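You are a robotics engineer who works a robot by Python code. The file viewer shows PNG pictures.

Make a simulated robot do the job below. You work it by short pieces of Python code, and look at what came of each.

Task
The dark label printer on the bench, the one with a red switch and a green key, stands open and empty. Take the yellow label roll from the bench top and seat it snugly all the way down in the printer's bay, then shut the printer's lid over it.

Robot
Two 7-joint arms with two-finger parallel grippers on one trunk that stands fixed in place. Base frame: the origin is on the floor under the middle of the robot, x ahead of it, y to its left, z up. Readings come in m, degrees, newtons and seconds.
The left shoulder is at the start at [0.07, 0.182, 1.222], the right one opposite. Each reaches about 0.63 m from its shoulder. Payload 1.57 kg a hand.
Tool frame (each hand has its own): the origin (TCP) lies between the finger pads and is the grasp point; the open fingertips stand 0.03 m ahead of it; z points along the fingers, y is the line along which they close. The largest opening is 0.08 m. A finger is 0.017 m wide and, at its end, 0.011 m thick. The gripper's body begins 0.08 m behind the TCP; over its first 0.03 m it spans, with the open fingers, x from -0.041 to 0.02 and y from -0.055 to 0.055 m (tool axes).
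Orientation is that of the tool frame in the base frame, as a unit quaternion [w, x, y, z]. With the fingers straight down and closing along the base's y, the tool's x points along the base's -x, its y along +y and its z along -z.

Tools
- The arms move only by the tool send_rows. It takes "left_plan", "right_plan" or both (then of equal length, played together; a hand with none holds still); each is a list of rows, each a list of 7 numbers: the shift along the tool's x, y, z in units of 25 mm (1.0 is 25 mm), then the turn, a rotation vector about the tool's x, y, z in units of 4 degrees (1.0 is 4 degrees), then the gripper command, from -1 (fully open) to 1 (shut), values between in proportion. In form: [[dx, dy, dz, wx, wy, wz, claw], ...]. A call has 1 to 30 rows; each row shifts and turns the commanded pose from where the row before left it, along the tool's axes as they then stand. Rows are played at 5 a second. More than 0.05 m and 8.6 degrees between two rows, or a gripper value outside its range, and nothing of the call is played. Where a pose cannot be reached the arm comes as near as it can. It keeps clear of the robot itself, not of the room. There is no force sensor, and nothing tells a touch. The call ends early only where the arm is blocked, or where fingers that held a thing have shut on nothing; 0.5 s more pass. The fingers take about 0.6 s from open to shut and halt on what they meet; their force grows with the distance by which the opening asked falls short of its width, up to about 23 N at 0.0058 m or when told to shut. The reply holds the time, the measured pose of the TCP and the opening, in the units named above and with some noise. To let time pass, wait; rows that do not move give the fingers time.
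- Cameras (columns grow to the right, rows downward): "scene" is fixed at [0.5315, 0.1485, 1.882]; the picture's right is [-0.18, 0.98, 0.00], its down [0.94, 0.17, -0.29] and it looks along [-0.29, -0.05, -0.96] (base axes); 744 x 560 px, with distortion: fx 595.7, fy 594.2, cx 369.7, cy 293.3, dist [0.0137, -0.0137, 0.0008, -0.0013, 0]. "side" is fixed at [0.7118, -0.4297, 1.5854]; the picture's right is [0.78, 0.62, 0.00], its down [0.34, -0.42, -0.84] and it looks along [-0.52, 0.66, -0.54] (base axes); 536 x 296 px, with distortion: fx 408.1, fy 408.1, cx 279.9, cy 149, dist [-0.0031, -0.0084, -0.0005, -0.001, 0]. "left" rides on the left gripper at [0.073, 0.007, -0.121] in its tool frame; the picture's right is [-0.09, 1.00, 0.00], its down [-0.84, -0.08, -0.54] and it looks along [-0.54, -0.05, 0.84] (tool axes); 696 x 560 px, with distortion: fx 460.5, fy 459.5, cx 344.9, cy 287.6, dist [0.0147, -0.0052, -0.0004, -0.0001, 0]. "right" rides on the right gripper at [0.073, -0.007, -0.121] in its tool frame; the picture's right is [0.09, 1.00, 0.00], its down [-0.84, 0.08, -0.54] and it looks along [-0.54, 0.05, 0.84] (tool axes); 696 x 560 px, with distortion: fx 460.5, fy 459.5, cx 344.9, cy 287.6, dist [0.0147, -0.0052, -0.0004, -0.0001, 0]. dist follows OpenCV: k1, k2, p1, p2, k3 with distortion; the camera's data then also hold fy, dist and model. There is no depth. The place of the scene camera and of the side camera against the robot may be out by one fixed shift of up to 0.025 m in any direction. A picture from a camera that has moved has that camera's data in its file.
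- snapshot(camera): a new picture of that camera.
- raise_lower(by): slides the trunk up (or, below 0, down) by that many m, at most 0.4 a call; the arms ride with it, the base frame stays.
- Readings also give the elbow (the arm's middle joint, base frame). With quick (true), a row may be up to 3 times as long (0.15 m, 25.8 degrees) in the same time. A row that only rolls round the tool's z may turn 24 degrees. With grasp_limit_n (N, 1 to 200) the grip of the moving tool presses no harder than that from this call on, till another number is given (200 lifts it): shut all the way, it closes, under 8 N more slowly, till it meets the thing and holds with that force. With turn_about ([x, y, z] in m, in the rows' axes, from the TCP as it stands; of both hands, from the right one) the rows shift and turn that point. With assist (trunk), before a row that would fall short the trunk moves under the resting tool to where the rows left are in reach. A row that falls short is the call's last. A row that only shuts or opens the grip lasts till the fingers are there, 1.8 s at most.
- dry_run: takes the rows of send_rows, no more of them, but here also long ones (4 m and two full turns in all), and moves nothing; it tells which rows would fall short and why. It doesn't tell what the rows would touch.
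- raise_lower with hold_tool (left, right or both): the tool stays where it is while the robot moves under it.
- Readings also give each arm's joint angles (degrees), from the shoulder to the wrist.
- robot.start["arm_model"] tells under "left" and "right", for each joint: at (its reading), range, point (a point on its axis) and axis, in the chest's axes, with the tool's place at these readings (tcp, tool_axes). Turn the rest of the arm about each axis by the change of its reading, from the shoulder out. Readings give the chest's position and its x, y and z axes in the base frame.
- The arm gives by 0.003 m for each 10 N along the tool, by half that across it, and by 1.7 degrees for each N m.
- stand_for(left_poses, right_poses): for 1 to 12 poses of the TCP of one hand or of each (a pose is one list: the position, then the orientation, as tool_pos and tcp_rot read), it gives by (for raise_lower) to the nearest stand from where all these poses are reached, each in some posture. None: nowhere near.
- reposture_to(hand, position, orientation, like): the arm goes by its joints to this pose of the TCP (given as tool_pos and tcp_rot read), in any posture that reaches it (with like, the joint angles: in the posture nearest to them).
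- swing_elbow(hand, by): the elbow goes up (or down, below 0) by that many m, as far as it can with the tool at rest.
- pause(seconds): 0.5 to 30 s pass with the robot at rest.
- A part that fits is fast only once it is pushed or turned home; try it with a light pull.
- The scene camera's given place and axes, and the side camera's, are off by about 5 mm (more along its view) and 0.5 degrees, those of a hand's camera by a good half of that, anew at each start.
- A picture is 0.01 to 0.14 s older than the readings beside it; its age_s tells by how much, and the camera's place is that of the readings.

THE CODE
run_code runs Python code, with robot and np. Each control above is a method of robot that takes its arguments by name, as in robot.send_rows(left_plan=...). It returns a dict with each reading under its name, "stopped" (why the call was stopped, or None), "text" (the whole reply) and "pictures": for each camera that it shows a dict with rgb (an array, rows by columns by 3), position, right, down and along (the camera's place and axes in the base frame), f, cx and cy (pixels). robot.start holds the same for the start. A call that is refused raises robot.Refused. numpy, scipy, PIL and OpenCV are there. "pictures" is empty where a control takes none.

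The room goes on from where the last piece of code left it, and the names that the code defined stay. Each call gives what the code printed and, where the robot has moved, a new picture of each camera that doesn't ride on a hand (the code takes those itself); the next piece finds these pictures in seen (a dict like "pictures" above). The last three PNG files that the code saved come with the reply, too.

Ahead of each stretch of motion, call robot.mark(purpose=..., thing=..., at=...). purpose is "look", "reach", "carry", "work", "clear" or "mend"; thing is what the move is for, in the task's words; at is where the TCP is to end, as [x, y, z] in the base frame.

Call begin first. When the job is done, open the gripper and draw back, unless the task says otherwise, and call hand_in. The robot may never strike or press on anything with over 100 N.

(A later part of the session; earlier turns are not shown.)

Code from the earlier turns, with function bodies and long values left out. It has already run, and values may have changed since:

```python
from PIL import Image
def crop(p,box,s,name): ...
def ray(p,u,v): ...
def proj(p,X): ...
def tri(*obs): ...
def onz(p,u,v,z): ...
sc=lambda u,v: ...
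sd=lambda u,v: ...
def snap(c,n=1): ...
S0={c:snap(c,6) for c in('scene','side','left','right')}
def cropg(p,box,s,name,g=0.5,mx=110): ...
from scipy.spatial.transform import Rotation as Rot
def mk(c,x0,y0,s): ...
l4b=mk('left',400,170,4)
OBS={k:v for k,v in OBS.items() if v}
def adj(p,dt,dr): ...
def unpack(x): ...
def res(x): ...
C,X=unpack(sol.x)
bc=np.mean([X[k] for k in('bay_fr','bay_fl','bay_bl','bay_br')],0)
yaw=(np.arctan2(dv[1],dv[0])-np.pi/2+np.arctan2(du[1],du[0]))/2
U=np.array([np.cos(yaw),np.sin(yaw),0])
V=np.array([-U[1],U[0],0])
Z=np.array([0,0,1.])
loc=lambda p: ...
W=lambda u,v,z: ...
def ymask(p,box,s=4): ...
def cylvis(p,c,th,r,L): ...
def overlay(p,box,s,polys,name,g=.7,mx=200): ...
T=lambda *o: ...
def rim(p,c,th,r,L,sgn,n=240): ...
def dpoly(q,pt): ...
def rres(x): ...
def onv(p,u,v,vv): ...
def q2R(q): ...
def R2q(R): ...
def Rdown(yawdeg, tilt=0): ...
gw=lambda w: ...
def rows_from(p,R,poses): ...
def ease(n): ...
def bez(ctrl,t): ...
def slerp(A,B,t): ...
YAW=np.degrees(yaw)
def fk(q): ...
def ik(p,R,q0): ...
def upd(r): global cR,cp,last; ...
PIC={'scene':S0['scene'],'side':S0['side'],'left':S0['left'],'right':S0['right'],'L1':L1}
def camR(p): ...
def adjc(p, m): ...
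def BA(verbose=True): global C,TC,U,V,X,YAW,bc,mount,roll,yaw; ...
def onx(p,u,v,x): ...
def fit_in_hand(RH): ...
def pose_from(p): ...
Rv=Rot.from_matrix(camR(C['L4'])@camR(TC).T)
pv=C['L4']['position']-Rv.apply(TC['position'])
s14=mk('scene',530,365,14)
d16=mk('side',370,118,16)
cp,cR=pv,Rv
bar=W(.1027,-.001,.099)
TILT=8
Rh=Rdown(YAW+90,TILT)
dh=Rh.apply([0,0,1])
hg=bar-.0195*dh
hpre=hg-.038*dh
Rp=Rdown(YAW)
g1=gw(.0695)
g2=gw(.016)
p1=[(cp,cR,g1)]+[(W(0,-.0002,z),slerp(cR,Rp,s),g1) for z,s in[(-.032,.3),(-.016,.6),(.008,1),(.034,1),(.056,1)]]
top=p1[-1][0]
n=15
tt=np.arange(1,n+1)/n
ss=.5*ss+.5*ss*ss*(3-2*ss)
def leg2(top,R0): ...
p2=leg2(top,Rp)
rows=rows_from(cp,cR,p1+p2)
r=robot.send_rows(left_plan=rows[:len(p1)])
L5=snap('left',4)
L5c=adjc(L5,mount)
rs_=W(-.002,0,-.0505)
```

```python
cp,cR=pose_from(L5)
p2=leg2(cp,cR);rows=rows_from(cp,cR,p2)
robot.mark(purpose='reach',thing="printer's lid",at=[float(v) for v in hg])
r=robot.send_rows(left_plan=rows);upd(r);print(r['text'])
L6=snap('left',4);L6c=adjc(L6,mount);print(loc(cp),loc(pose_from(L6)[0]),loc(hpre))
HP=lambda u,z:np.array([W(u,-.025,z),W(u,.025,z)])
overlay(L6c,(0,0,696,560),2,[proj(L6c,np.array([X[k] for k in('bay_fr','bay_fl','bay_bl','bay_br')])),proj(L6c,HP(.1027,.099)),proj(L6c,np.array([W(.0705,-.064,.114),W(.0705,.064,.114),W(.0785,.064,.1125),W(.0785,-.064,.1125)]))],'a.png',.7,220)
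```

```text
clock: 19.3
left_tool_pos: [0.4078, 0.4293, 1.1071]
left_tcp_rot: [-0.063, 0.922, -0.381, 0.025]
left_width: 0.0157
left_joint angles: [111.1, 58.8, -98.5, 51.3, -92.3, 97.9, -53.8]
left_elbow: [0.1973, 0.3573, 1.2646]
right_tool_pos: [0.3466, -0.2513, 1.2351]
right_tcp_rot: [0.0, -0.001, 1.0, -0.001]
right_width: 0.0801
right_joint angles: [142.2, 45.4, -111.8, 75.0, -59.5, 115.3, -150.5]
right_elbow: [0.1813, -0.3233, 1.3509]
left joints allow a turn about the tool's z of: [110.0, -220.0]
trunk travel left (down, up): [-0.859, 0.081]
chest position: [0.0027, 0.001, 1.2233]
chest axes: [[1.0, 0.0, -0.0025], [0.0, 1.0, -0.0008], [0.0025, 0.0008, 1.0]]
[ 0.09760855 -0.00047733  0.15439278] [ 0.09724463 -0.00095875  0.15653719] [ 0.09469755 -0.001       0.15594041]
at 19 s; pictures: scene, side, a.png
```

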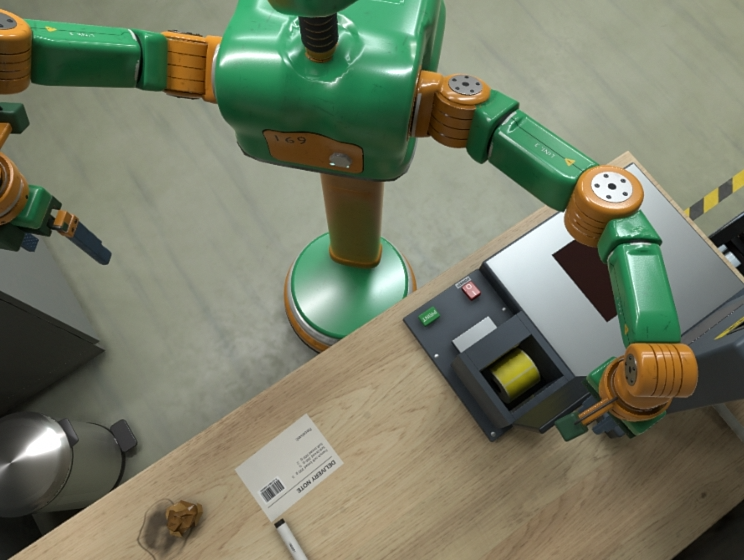

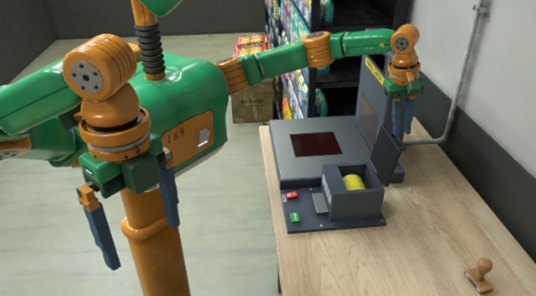

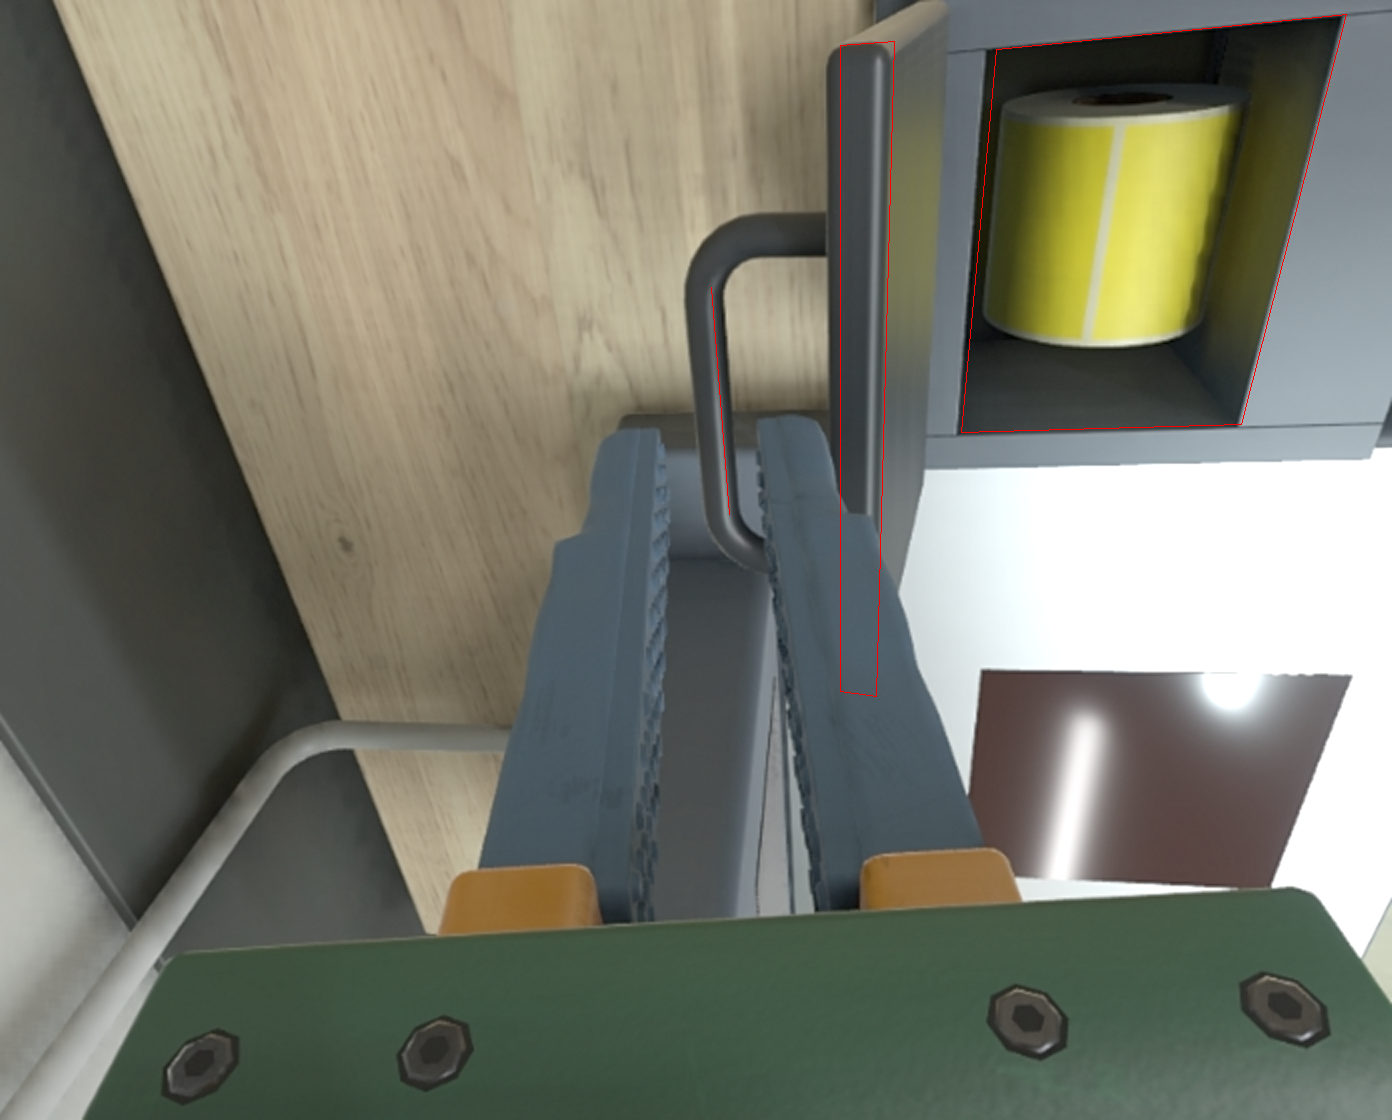

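```python
f2=mk('L6',0,0,2);g2_=mk('L5',0,0,2)
PIC['L6']=L6;PIC['L5']=L5
for k,q in{'bay_br':(986,50),'bay_fr':(1343,15),'bay_fl':(1241,426),'bay_bl':(959,435),'top_fl':(1372,458)}.items():OBS[k].append(f2(*q))
for k,q in{'bay_fr':(397,232),'bay_fl':(993,174)}.items():OBS[k].append(g2_(*q))
OBS['win_fr'].append(f2(1352,676));OBS['win_br'].append(f2(981,669))
BA(False)
Rv=Rot.from_matrix(camR(C['L6'])@camR(TC).T);pv=C['L6']['position']-Rv.apply(TC['position']);print('tcp',loc(pv),loc(pv+Rv.apply([0,0,.058])))
def pv_(o,v): return loc(onv(C[o[0]],o[1],o[2],v)).round(4)
def pz_(o,z): return loc(onz(C[o[0]],o[1],o[2],bc[2]+z)).round(4)
print('lid top out',pv_(f2(827,48),-.0645),'in',pv_(f2(890,42),-.0645),'bottom out',pv_(f2(912,2),-.0645),'in',pv_(f2(947,0),-.0645))
print('leg',pv_(f2(815,234),-.035),pv_(f2(760,235),-.035))
for z in(.097,.1): print('bar',pz_(f2(705,300),z),pz_(f2(720,500),z),pz_(s14(780,820),z),pz_(f2(765,555),z+.002),pz_(f2(760,235),z+.002))
# lid's lower inner edge from several views (lines along V)
def line_uz(obs):
    A=[];b=[]
    for c,u,v in obs:
        o,d=ray(C[c],u,v);o=loc(o)[[0,2]];d=np.array([d@U,d[2]]);n=np.array([-d[1],d[0]])/np.hypot(*d);A.append(n);b.append(n@o)
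    x=np.linalg.lstsq(np.array(A),np.array(b),rcond=None)[0];return x.round(4),(np.array(A)@x-b).round(4)
print('lower edge',line_uz([g2_(500,672),g2_(950,639),f2(946,50),f2(925,470),l4b(490,797),l4b(860,535)]))
print('bar',line_uz([f2(705,300),f2(720,500),s14(780,820),d16(470,370)]))
print('body back',pz_(g2_(510,640),0),pz_(g2_(940,610),0),'bay back',pz_(g2_(700,587),0))
```

```text
cost 43.38850575093865 282 max 4.1656719856008095 
 [ 0.0024 -0.0052  0.0029] 
 [[-0.0001  0.0012 -0.0012  0.0106  0.0014 -0.0003]
 [ 0.0004 -0.0018  0.0016  0.0001  0.     -0.0007]
 [-0.0044 -0.0005 -0.0002 -0.0015  0.0008  0.0017]
 [-0.0019 -0.0006  0.0013  0.0009 -0.0033 -0.0035]] 
fing [[ 0.009   0.0278]
 [-0.0062  0.0273]] 
roll [0.4231 0.1702 0.8828 0.7871 0.0342 0.0638] 45.09816879108658 
bay [0.3386 0.3611 0.9529] 44.937978933144116
sd [0.0003 0.0004 0.0016 0.0004 0.0005 0.0018]
tcp [ 0.09651277 -0.00124038  0.15616027] [ 0.10424948 -0.00117307  0.09867863]
lid top out [ 0.0794 -0.0645  0.1162] in [ 0.0702 -0.0645  0.1166] bottom out [ 0.0592 -0.0645 -0.0062] in [ 0.0514 -0.0645  0.003 ]
leg [ 0.0819 -0.035   0.1032] [ 0.0919 -0.035   0.1013]
bar [ 0.1035 -0.0225  0.097 ] [0.1039 0.0219 0.097 ] [ 0.1031 -0.0014  0.097 ] [0.0945 0.0352 0.099 ] [ 0.092  -0.0345  0.099 ]
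bar [ 0.1031 -0.0234  0.1   ] [0.1035 0.0203 0.1   ] [ 0.1027 -0.0024  0.1   ] [0.0942 0.0333 0.102 ] [ 0.0918 -0.0352  0.102 ]
lower edge (array([0.0517, 0.0117]), array([ 0.0001,  0.0001, -0.0002,  0.0002, -0.0001, -0.    ]))
bar (array([0.1041, 0.0929]), array([-0.    , -0.0004,  0.0004,  0.    ]))
body back [ 0.0515 -0.0507  0.    ] [0.052  0.0489 0.    ] bay back [ 0.0407 -0.0053  0.    ]
at 19 s; pictures: none, as the robot has not moved
```

```python
cp,cR=pv,Rv
bar=W(.1034,-.001,.0992);dh=cR.apply([0,0,1]);hg=bar-.019*dh
poses=[(cp+(hg-cp)*t,cR,g2) for t in ease(5)]
rows=rows_from(cp,cR,poses)+[[0,0,0,0,0,0,1]]
robot.mark(purpose='reach',thing="printer's lid",at=[float(v) for v in hg])
r=robot.send_rows(left_plan=rows,grasp_limit_n=10);upd(r);print(r['text'])
L7=snap('left',4);L7c=adjc(L7,mount);print(loc(cp),loc(pose_from(L7)[0]),loc(hg))
overlay(L7c,(0,0,696,560),2,[proj(L7c,HP(.1034,.0992))],'a.png',.7,220)
```

```text
clock: 21.6
left_tool_pos: [0.4102, 0.4301, 1.0692]
left_tcp_rot: [-0.063, 0.921, -0.383, 0.027]
left_width: 0.0081
left_joint angles: [104.7, 61.0, -98.7, 54.2, -91.4, 91.2, -52.7]
left_elbow: [0.1902, 0.3615, 1.2508]
right_tool_pos: [0.3464, -0.2511, 1.2352]
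right_tcp_rot: [0.0, -0.001, 1.0, -0.001]
right_width: 0.0801
right_joint angles: [142.1, 45.3, -111.8, 74.9, -59.5, 115.3, -150.6]
right_elbow: [0.1813, -0.3233, 1.3509]
left joints allow a turn about the tool's z of: [120.0, -220.0]
trunk travel left (down, up): [-0.859, 0.081]
chest position: [0.0031, 0.0009, 1.2228]
chest axes: [[1.0, 0.0001, -0.0021], [-0.0001, 1.0, -0.0009], [0.0021, 0.0009, 1.0]]
[ 0.09936047 -0.00173539  0.11625111] [ 0.09949763 -0.00049099  0.11809654] [ 0.10086556 -0.00102205  0.11803019]
at 22 s; pictures: scene, side, a.png
```

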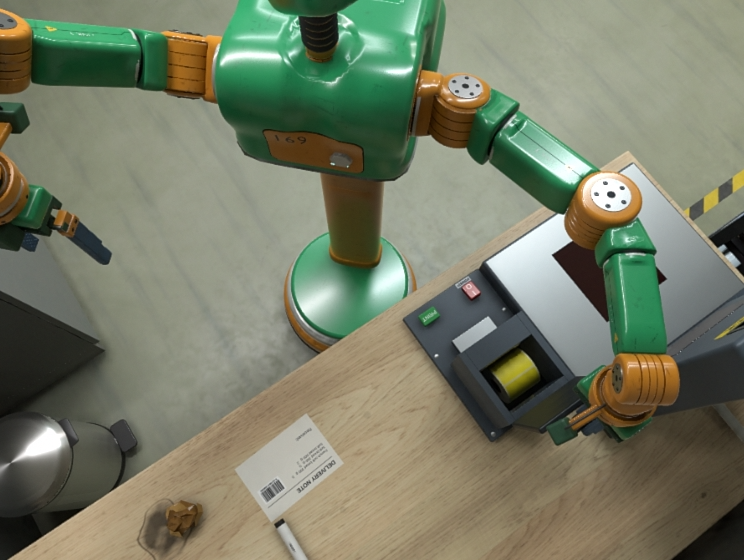

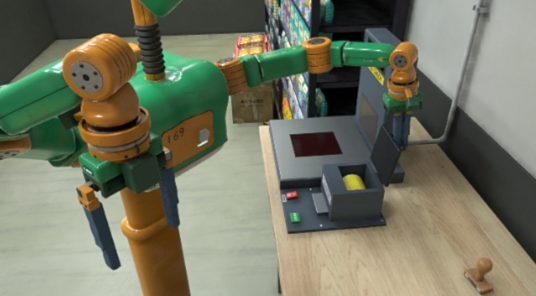

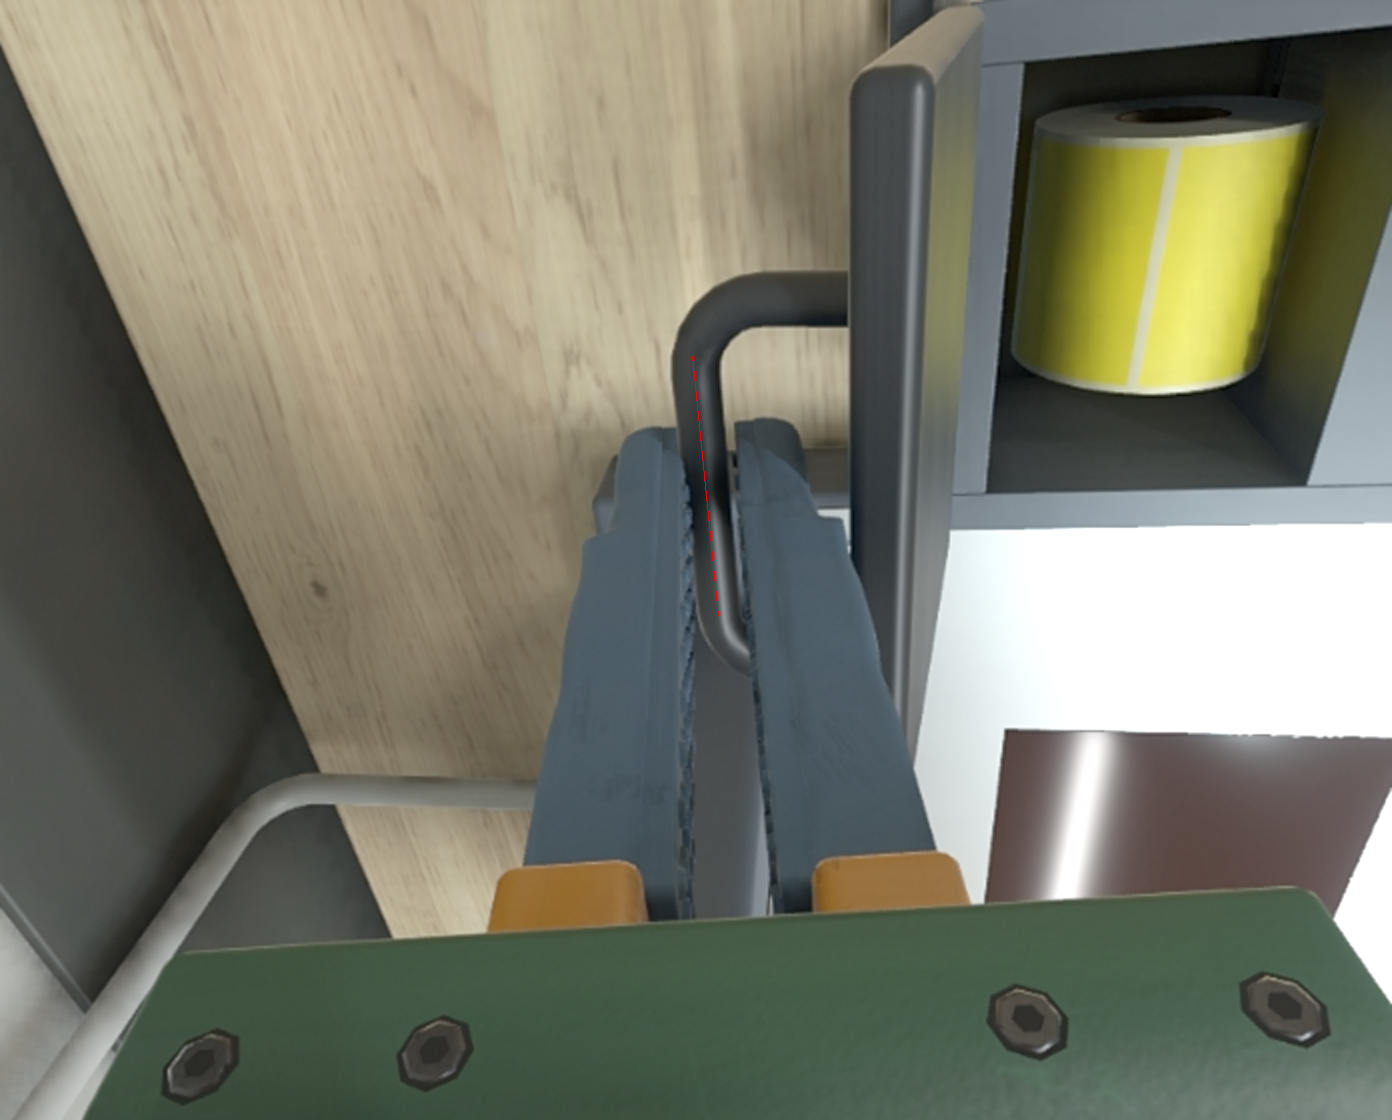

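```python
cp,cR=pose_from(L7)
b0=loc(cp+cR.apply([0,0,.019]));hinge=np.array([.0567,.0058])
rel=b0[[0,2]]-hinge;rad=np.hypot(*rel);a0=np.arctan2(rel[1],rel[0]);a1=np.radians(163.7);print(b0,rad,np.degrees(a0))
R0=cR
def lidpose(t):
    a=a0+(a1-a0)*t;R=Rot.from_rotvec(-V*np.radians(9*t))*R0
    return W(hinge[0]+rad*np.cos(a),b0[1],hinge[1]+rad*np.sin(a))-R.apply([0,0,.019]),R,1
poses=[lidpose(t) for t in ease(18)]
rows=rows_from(cp,cR,poses);d=robot.dry_run(left_plan=rows)['text'];print(d)
if d.startswith('every'):
    robot.mark(purpose='work',thing="printer's lid",at=[float(v) for v in poses[-1][0]])
    r=robot.send_rows(left_plan=rows);upd(r);print(r['text'])
    L8=snap('left',4);L8c=adjc(L8,mount);print(loc(cp),loc(pose_from(L8)[0]),loc(poses[-1][0]),np.degrees((pose_from(L8)[1]*poses[-1][1].inv()).as_rotvec()))
    LID=np.array([W(u,v,.009) for u,v in[(-.052,-.0645),(.052,-.0645),(.052,.0645),(-.052,.0645)]])
    overlay(L8c,(0,0,696,560),2,[proj(L8c,HP(-.0435,.0352)),proj(L8c,LID)],'a.png',.7,220)
    s8=snap('side',6);cropg(s8,(310,135,410,230),10,'b.png',.7,130)
```

```text
[ 0.10204683 -0.00046983  0.09926834] 0.10388775650210919 64.1193277983473
every row is in reach
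clock: 25.5
left_tool_pos: [0.307, 0.326, 1.0063]
left_tcp_rot: [-0.138, 0.913, -0.379, 0.055]
left_width: 0.0081
left_joint angles: [98.5, 88.3, -103.3, 130.3, -110.0, 85.7, -1.9]
left_elbow: [0.098, 0.4006, 1.2219]
right_tool_pos: [0.346, -0.2525, 1.236]
right_tcp_rot: [0.0, -0.001, 1.0, 0.0]
right_width: 0.0801
right_joint angles: [141.8, 45.1, -111.8, 74.4, -59.6, 115.2, -150.8]
right_elbow: [0.1836, -0.3222, 1.3507]
left joints allow a turn about the tool's z of: [170.0, -170.0]
trunk travel left (down, up): [-0.859, 0.081]
chest position: [0.0016, -0.0003, 1.2236]
chest axes: [[1.0, 0.0002, -0.0006], [-0.0002, 1.0, -0.0003], [0.0006, 0.0003, 1.0]]
[-0.04722199 -0.00253046  0.05335111] [-0.0473683  -0.0015307   0.05349272] [-0.04847522 -0.00049099  0.05315545] [ 0.28836621 -0.09484603  0.19228187]
at 26 s; pictures: scene, side, a.png, b.png
```

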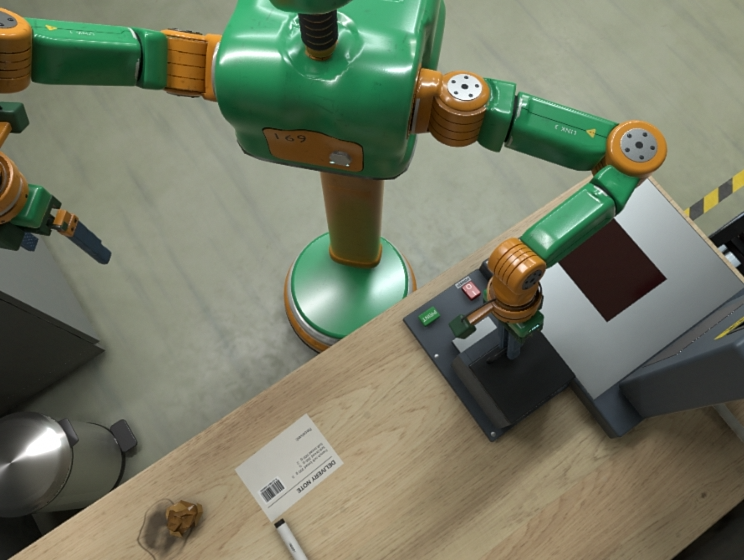

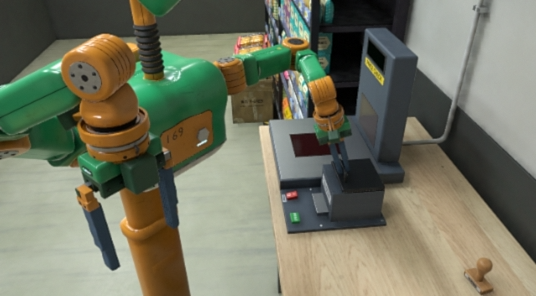

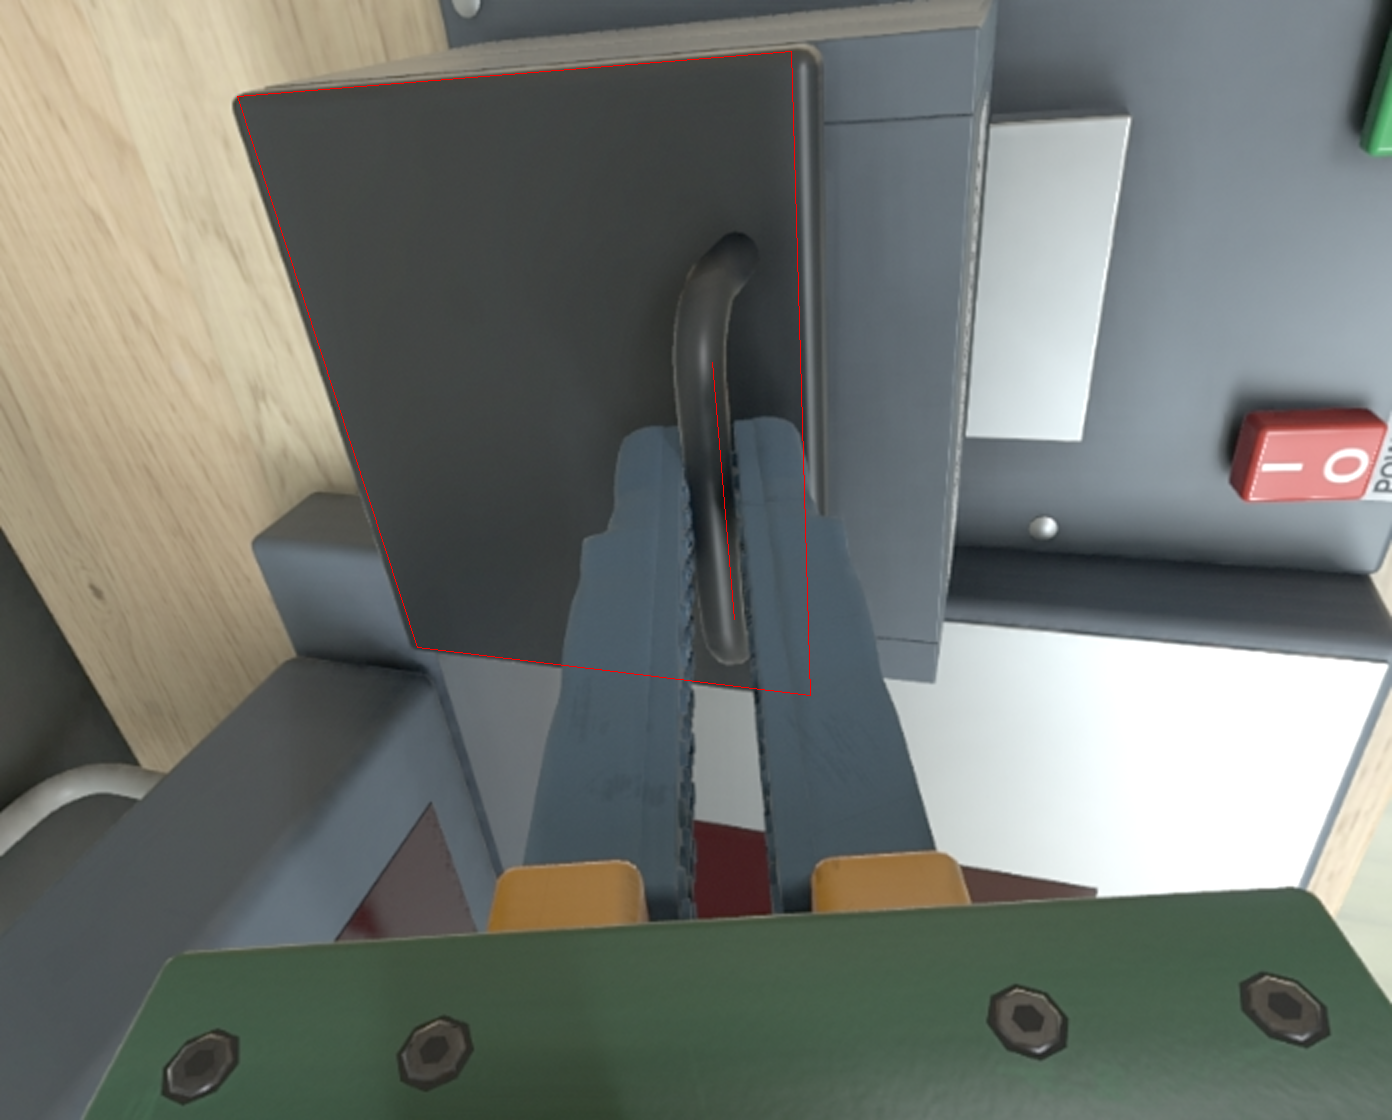

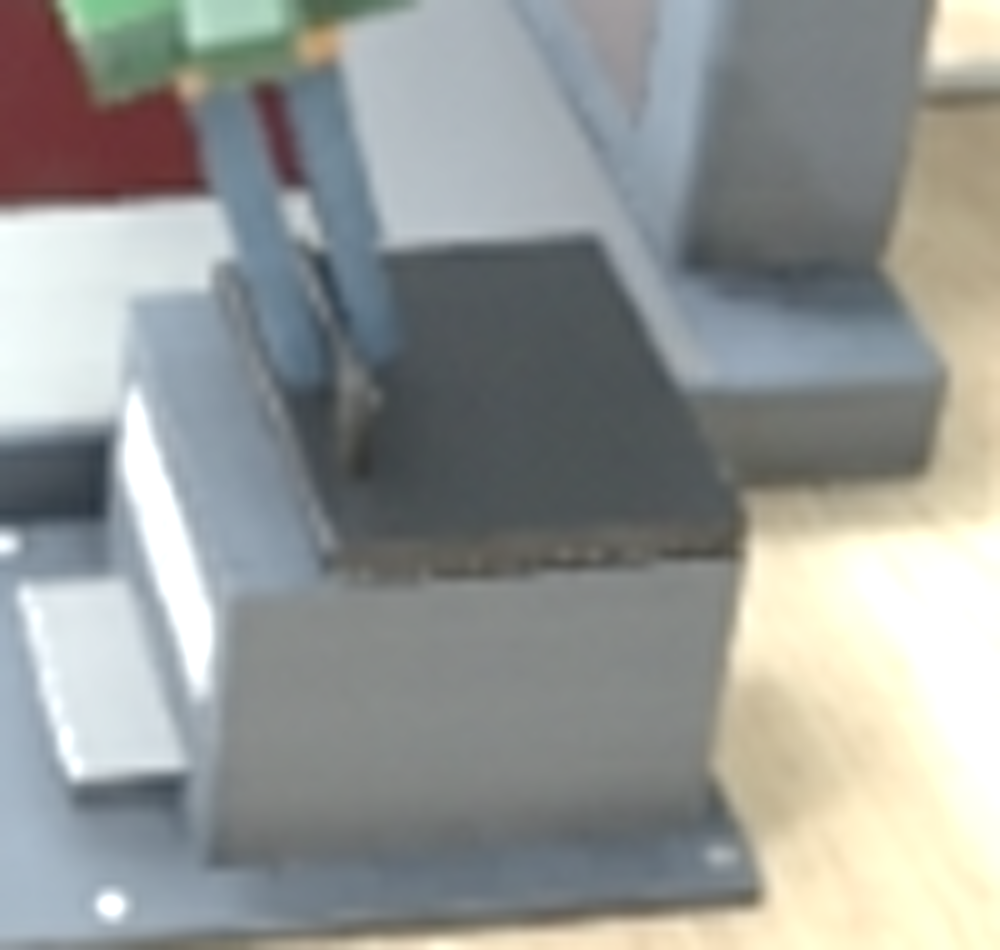

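```python
cp,cR=pose_from(L8)
poses=[(cp-Z*.002,cR,1),(cp-Z*.004,cR,1)]
robot.mark(purpose='work',thing="printer's lid",at=[float(v) for v in poses[-1][0]])
r=robot.send_rows(left_plan=rows_from(cp,cR,poses));upd(r);print(r['stopped'],r['left_width'])
L9=snap('left',4);L9c=adjc(L9,mount);print(loc(cp),loc(pose_from(L9)[0]))
overlay(L9c,(0,0,696,560),2,[proj(L9c,LID)],'a.png',.7,220)
s9=snap('side',6);cropg(s9,(310,135,410,230),10,'b.png',.7,130)
```

```text
None 0.0081
[-0.04736341 -0.00253061  0.05335111] [-4.80659038e-02  3.34346137e-06  5.35224541e-02]
at 26 s; pictures: scene, side, a.png, b.png
```

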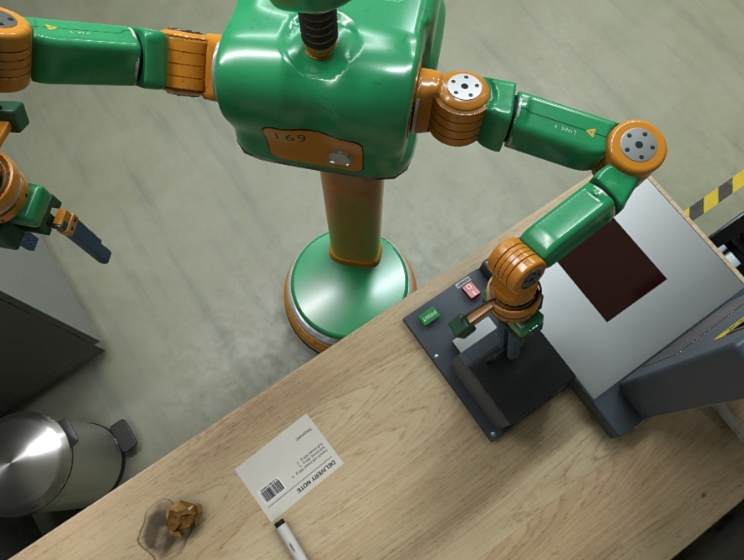

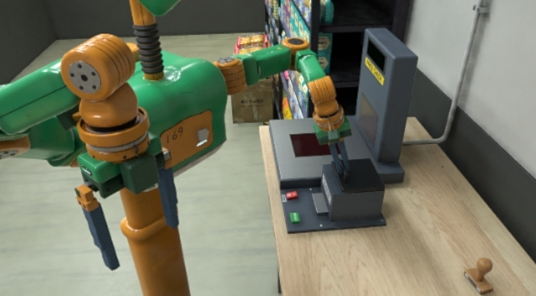

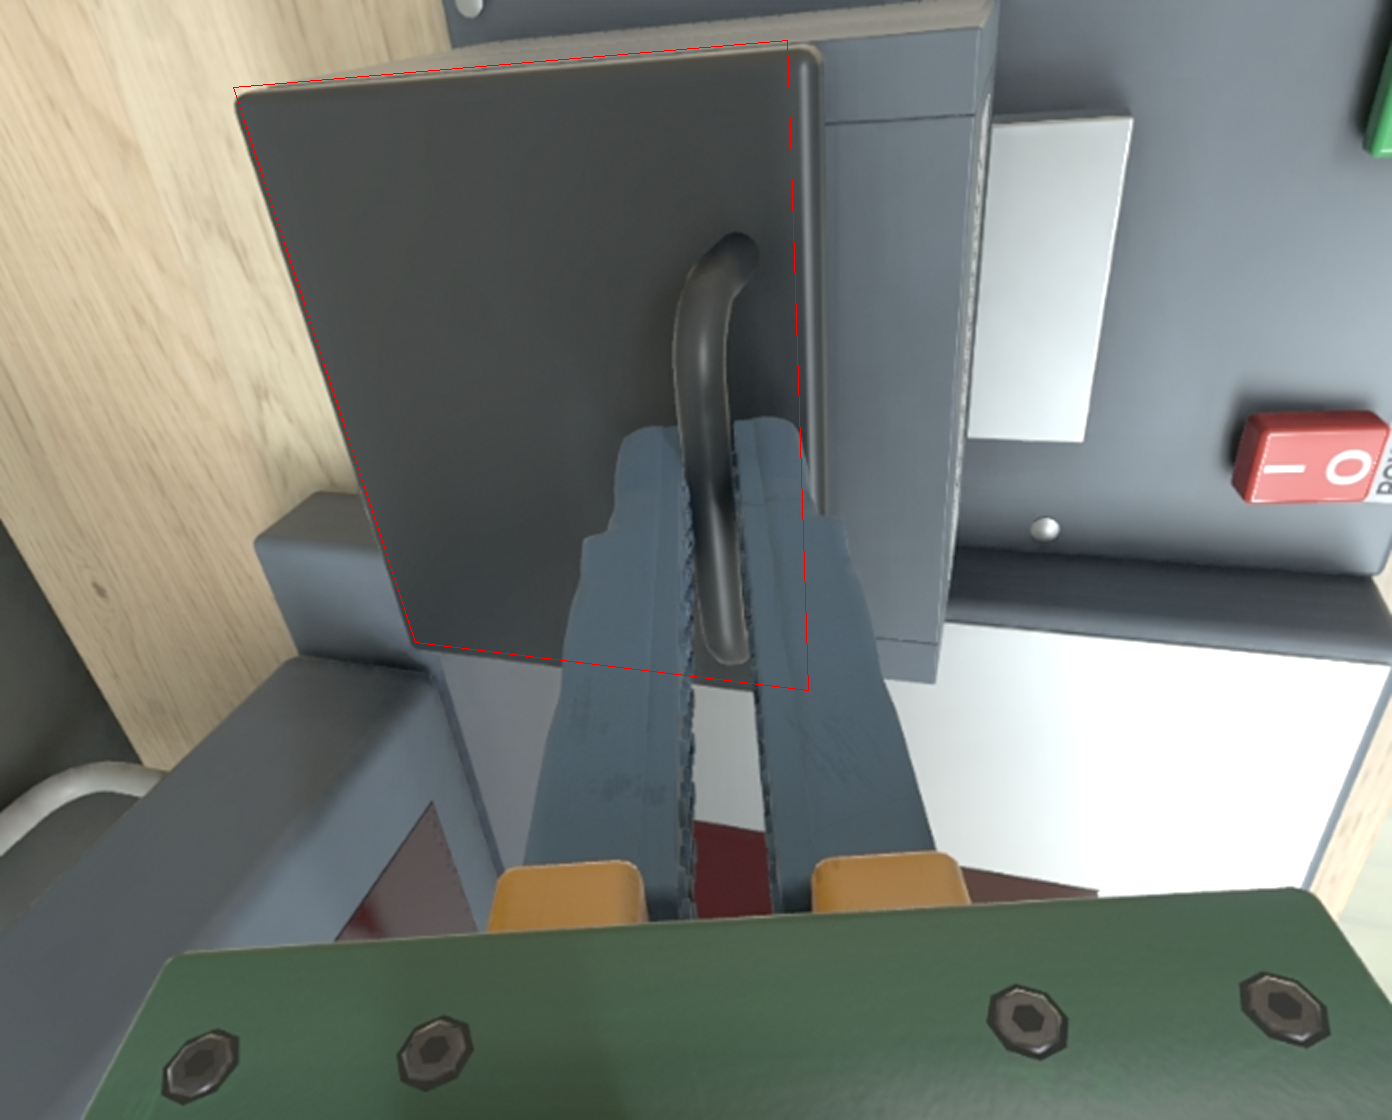

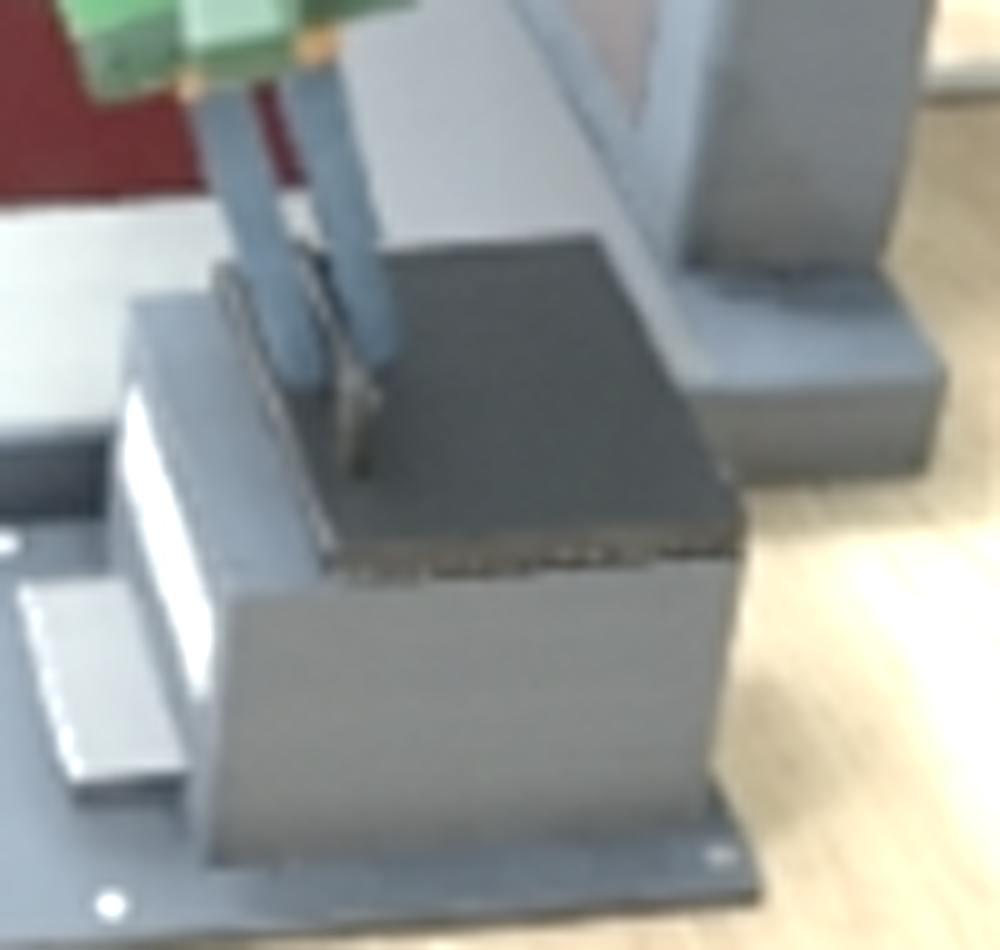

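```python
cp,cR=pose_from(L9)
end=W(-.065,0,.18);Re=Rdown(YAW+90,5)
poses=[(cp,cR,gw(.028))]
for t in ease(8):
    poses.append((bez([cp,cp-cR.apply([0,0,.05]),end],t),slerp(cR,Re,t*t),gw(.028+.052*min(1,t*1.5))))
rows=rows_from(cp,cR,poses);rows[0][:6]=[0]*6
d=robot.dry_run(left_plan=rows)['text'];print(d)
if d.startswith('every'):
    robot.mark(purpose='clear',thing="printer's lid",at=[float(v) for v in end])
    r=robot.send_rows(left_plan=rows);upd(r);print(r['text'])
    LA=snap('left',3);LAc=adjc(LA,mount)
    overlay(LAc,(0,0,696,560),2,[proj(LAc,LID)],'a.png',.7,220)
    sA=snap('side',6);cropg(sA,(275,135,410,240),8,'b.png',.7,150)
    cA=snap('scene',4)
    a=np.hstack([S0['scene']['rgb'][265:335,400:495],cA['rgb'][265:335,400:495]]);b=np.hstack([S0['side']['rgb'][180:240,270:365],sA['rgb'][180:240,270:365]])
    Image.fromarray(np.vstack([a,b])).resize((1330,910),Image.BICUBIC).save('c.png')
```

```text
every row is in reach
clock: 29.3
left_tool_pos: [0.2947, 0.3142, 1.1255]
left_tcp_rot: [-0.036, 0.922, -0.384, 0.018]
left_width: 0.0794
left_joint angles: [120.2, 80.8, -91.9, 113.8, -78.3, 112.1, -10.8]
left_elbow: [0.1183, 0.3948, 1.2501]
right_tool_pos: [0.3462, -0.2517, 1.2365]
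right_tcp_rot: [0.0, -0.001, 1.0, 0.0]
right_width: 0.0801
right_joint angles: [142.0, 45.2, -111.7, 74.6, -59.5, 115.4, -150.7]
right_elbow: [0.1833, -0.3239, 1.3524]
left joints allow a turn about the tool's z of: [160.0, -180.0]
trunk travel left (down, up): [-0.859, 0.081]
chest position: [0.0017, 0.0003, 1.222]
chest axes: [[1.0, 0.0, -0.002], [0.0, 1.0, -0.0005], [0.002, 0.0005, 1.0]]
at 29 s; pictures: scene, side, a.png, b.png, c.png
```

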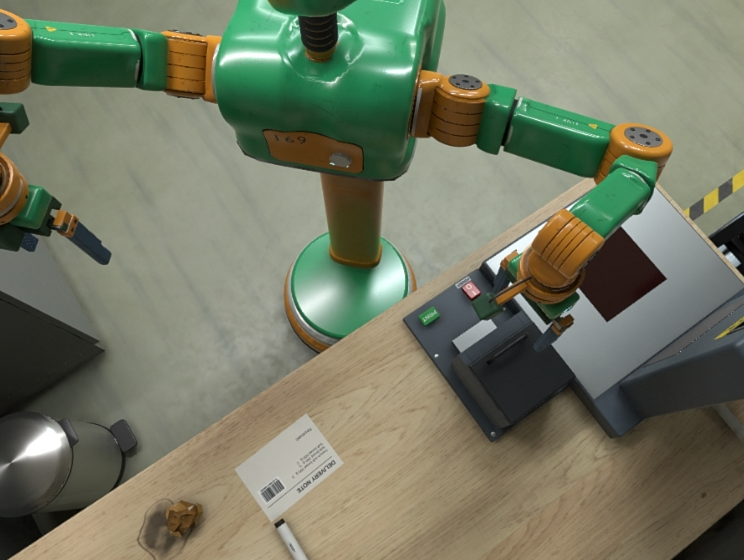

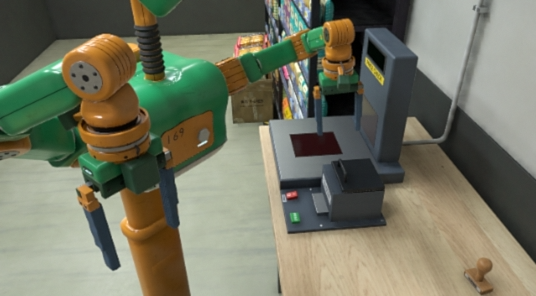

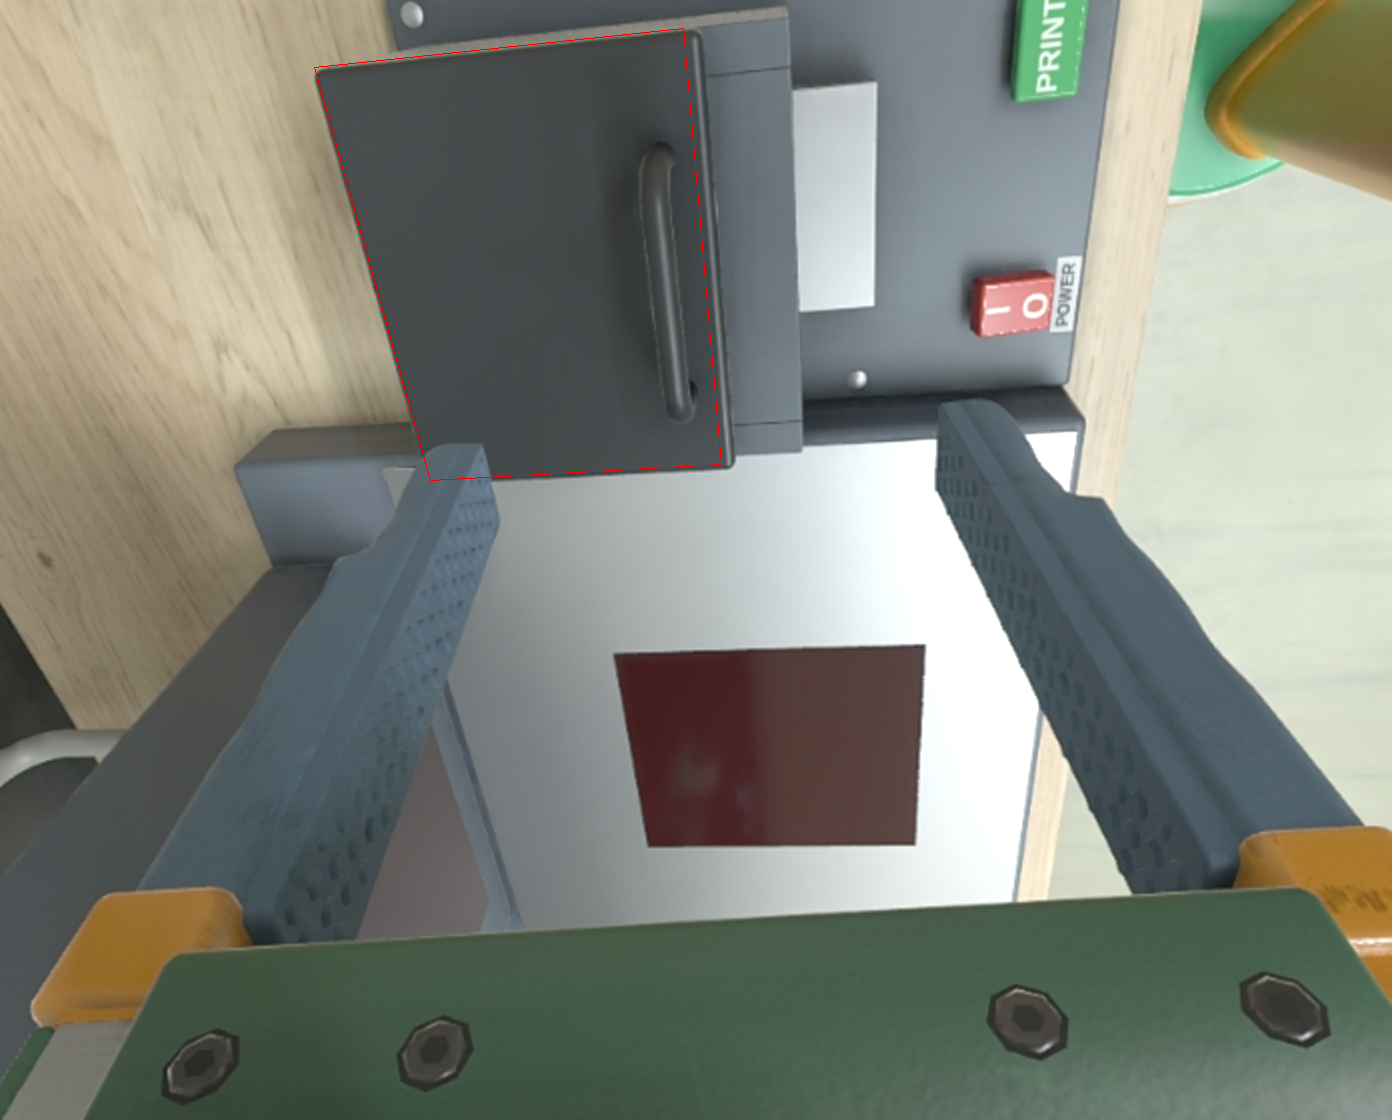

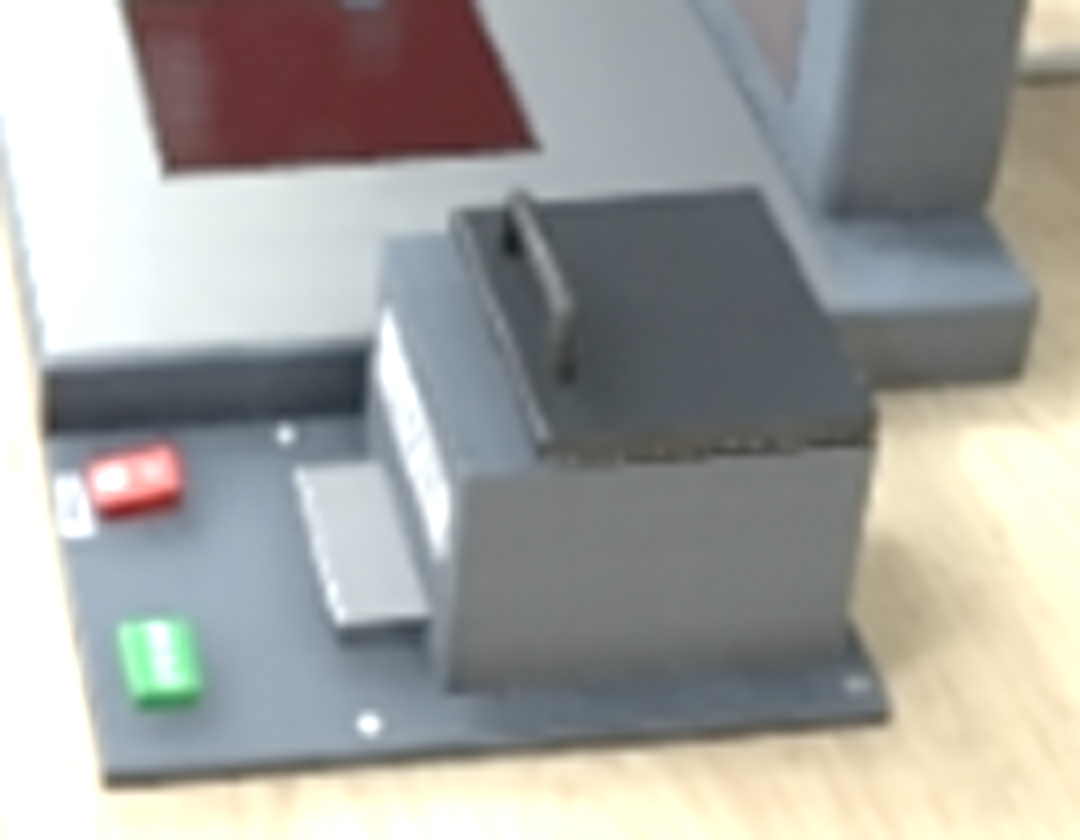

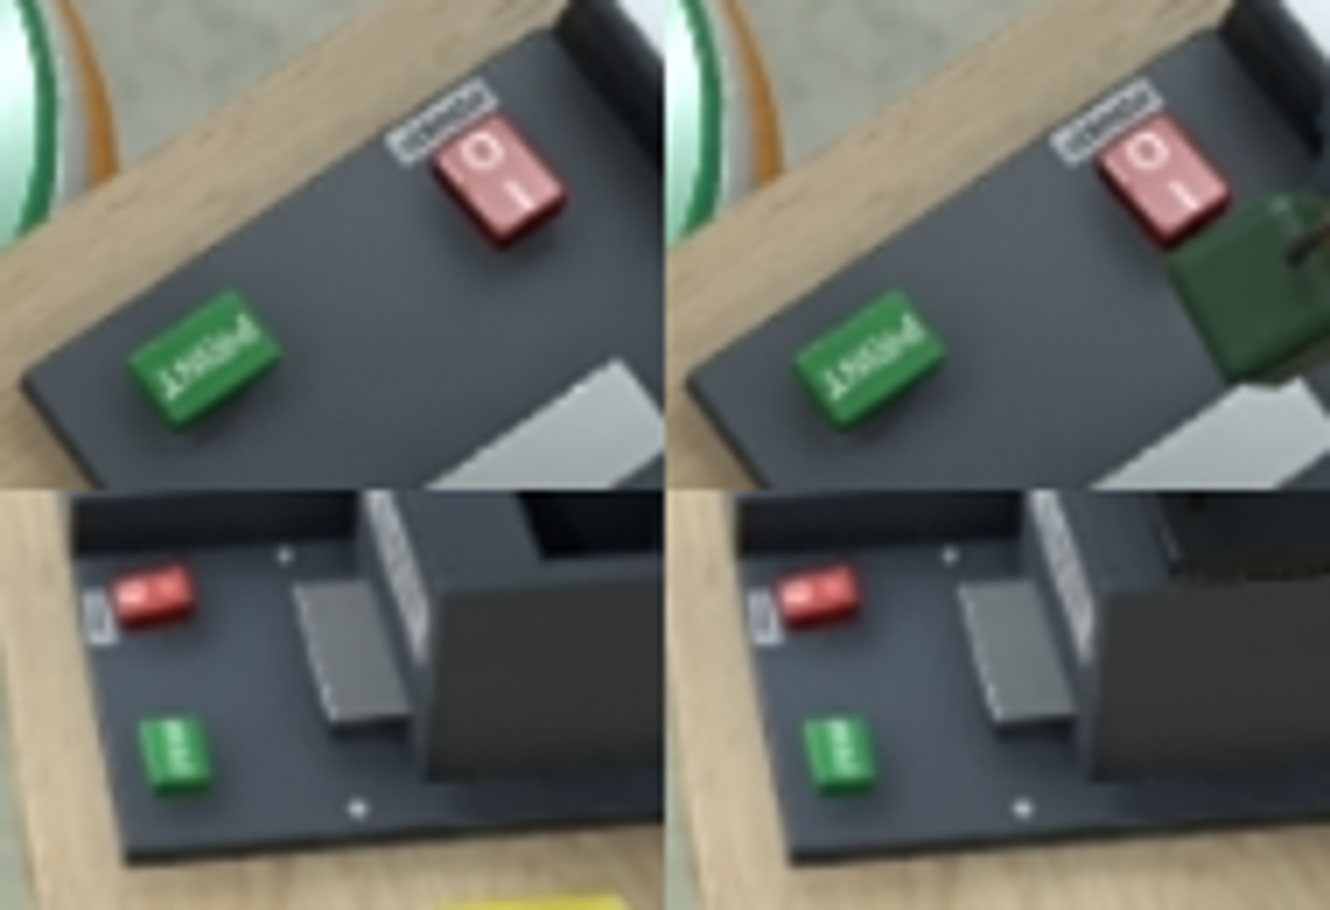

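Request:
hand_in()

```text
Handed in.
```

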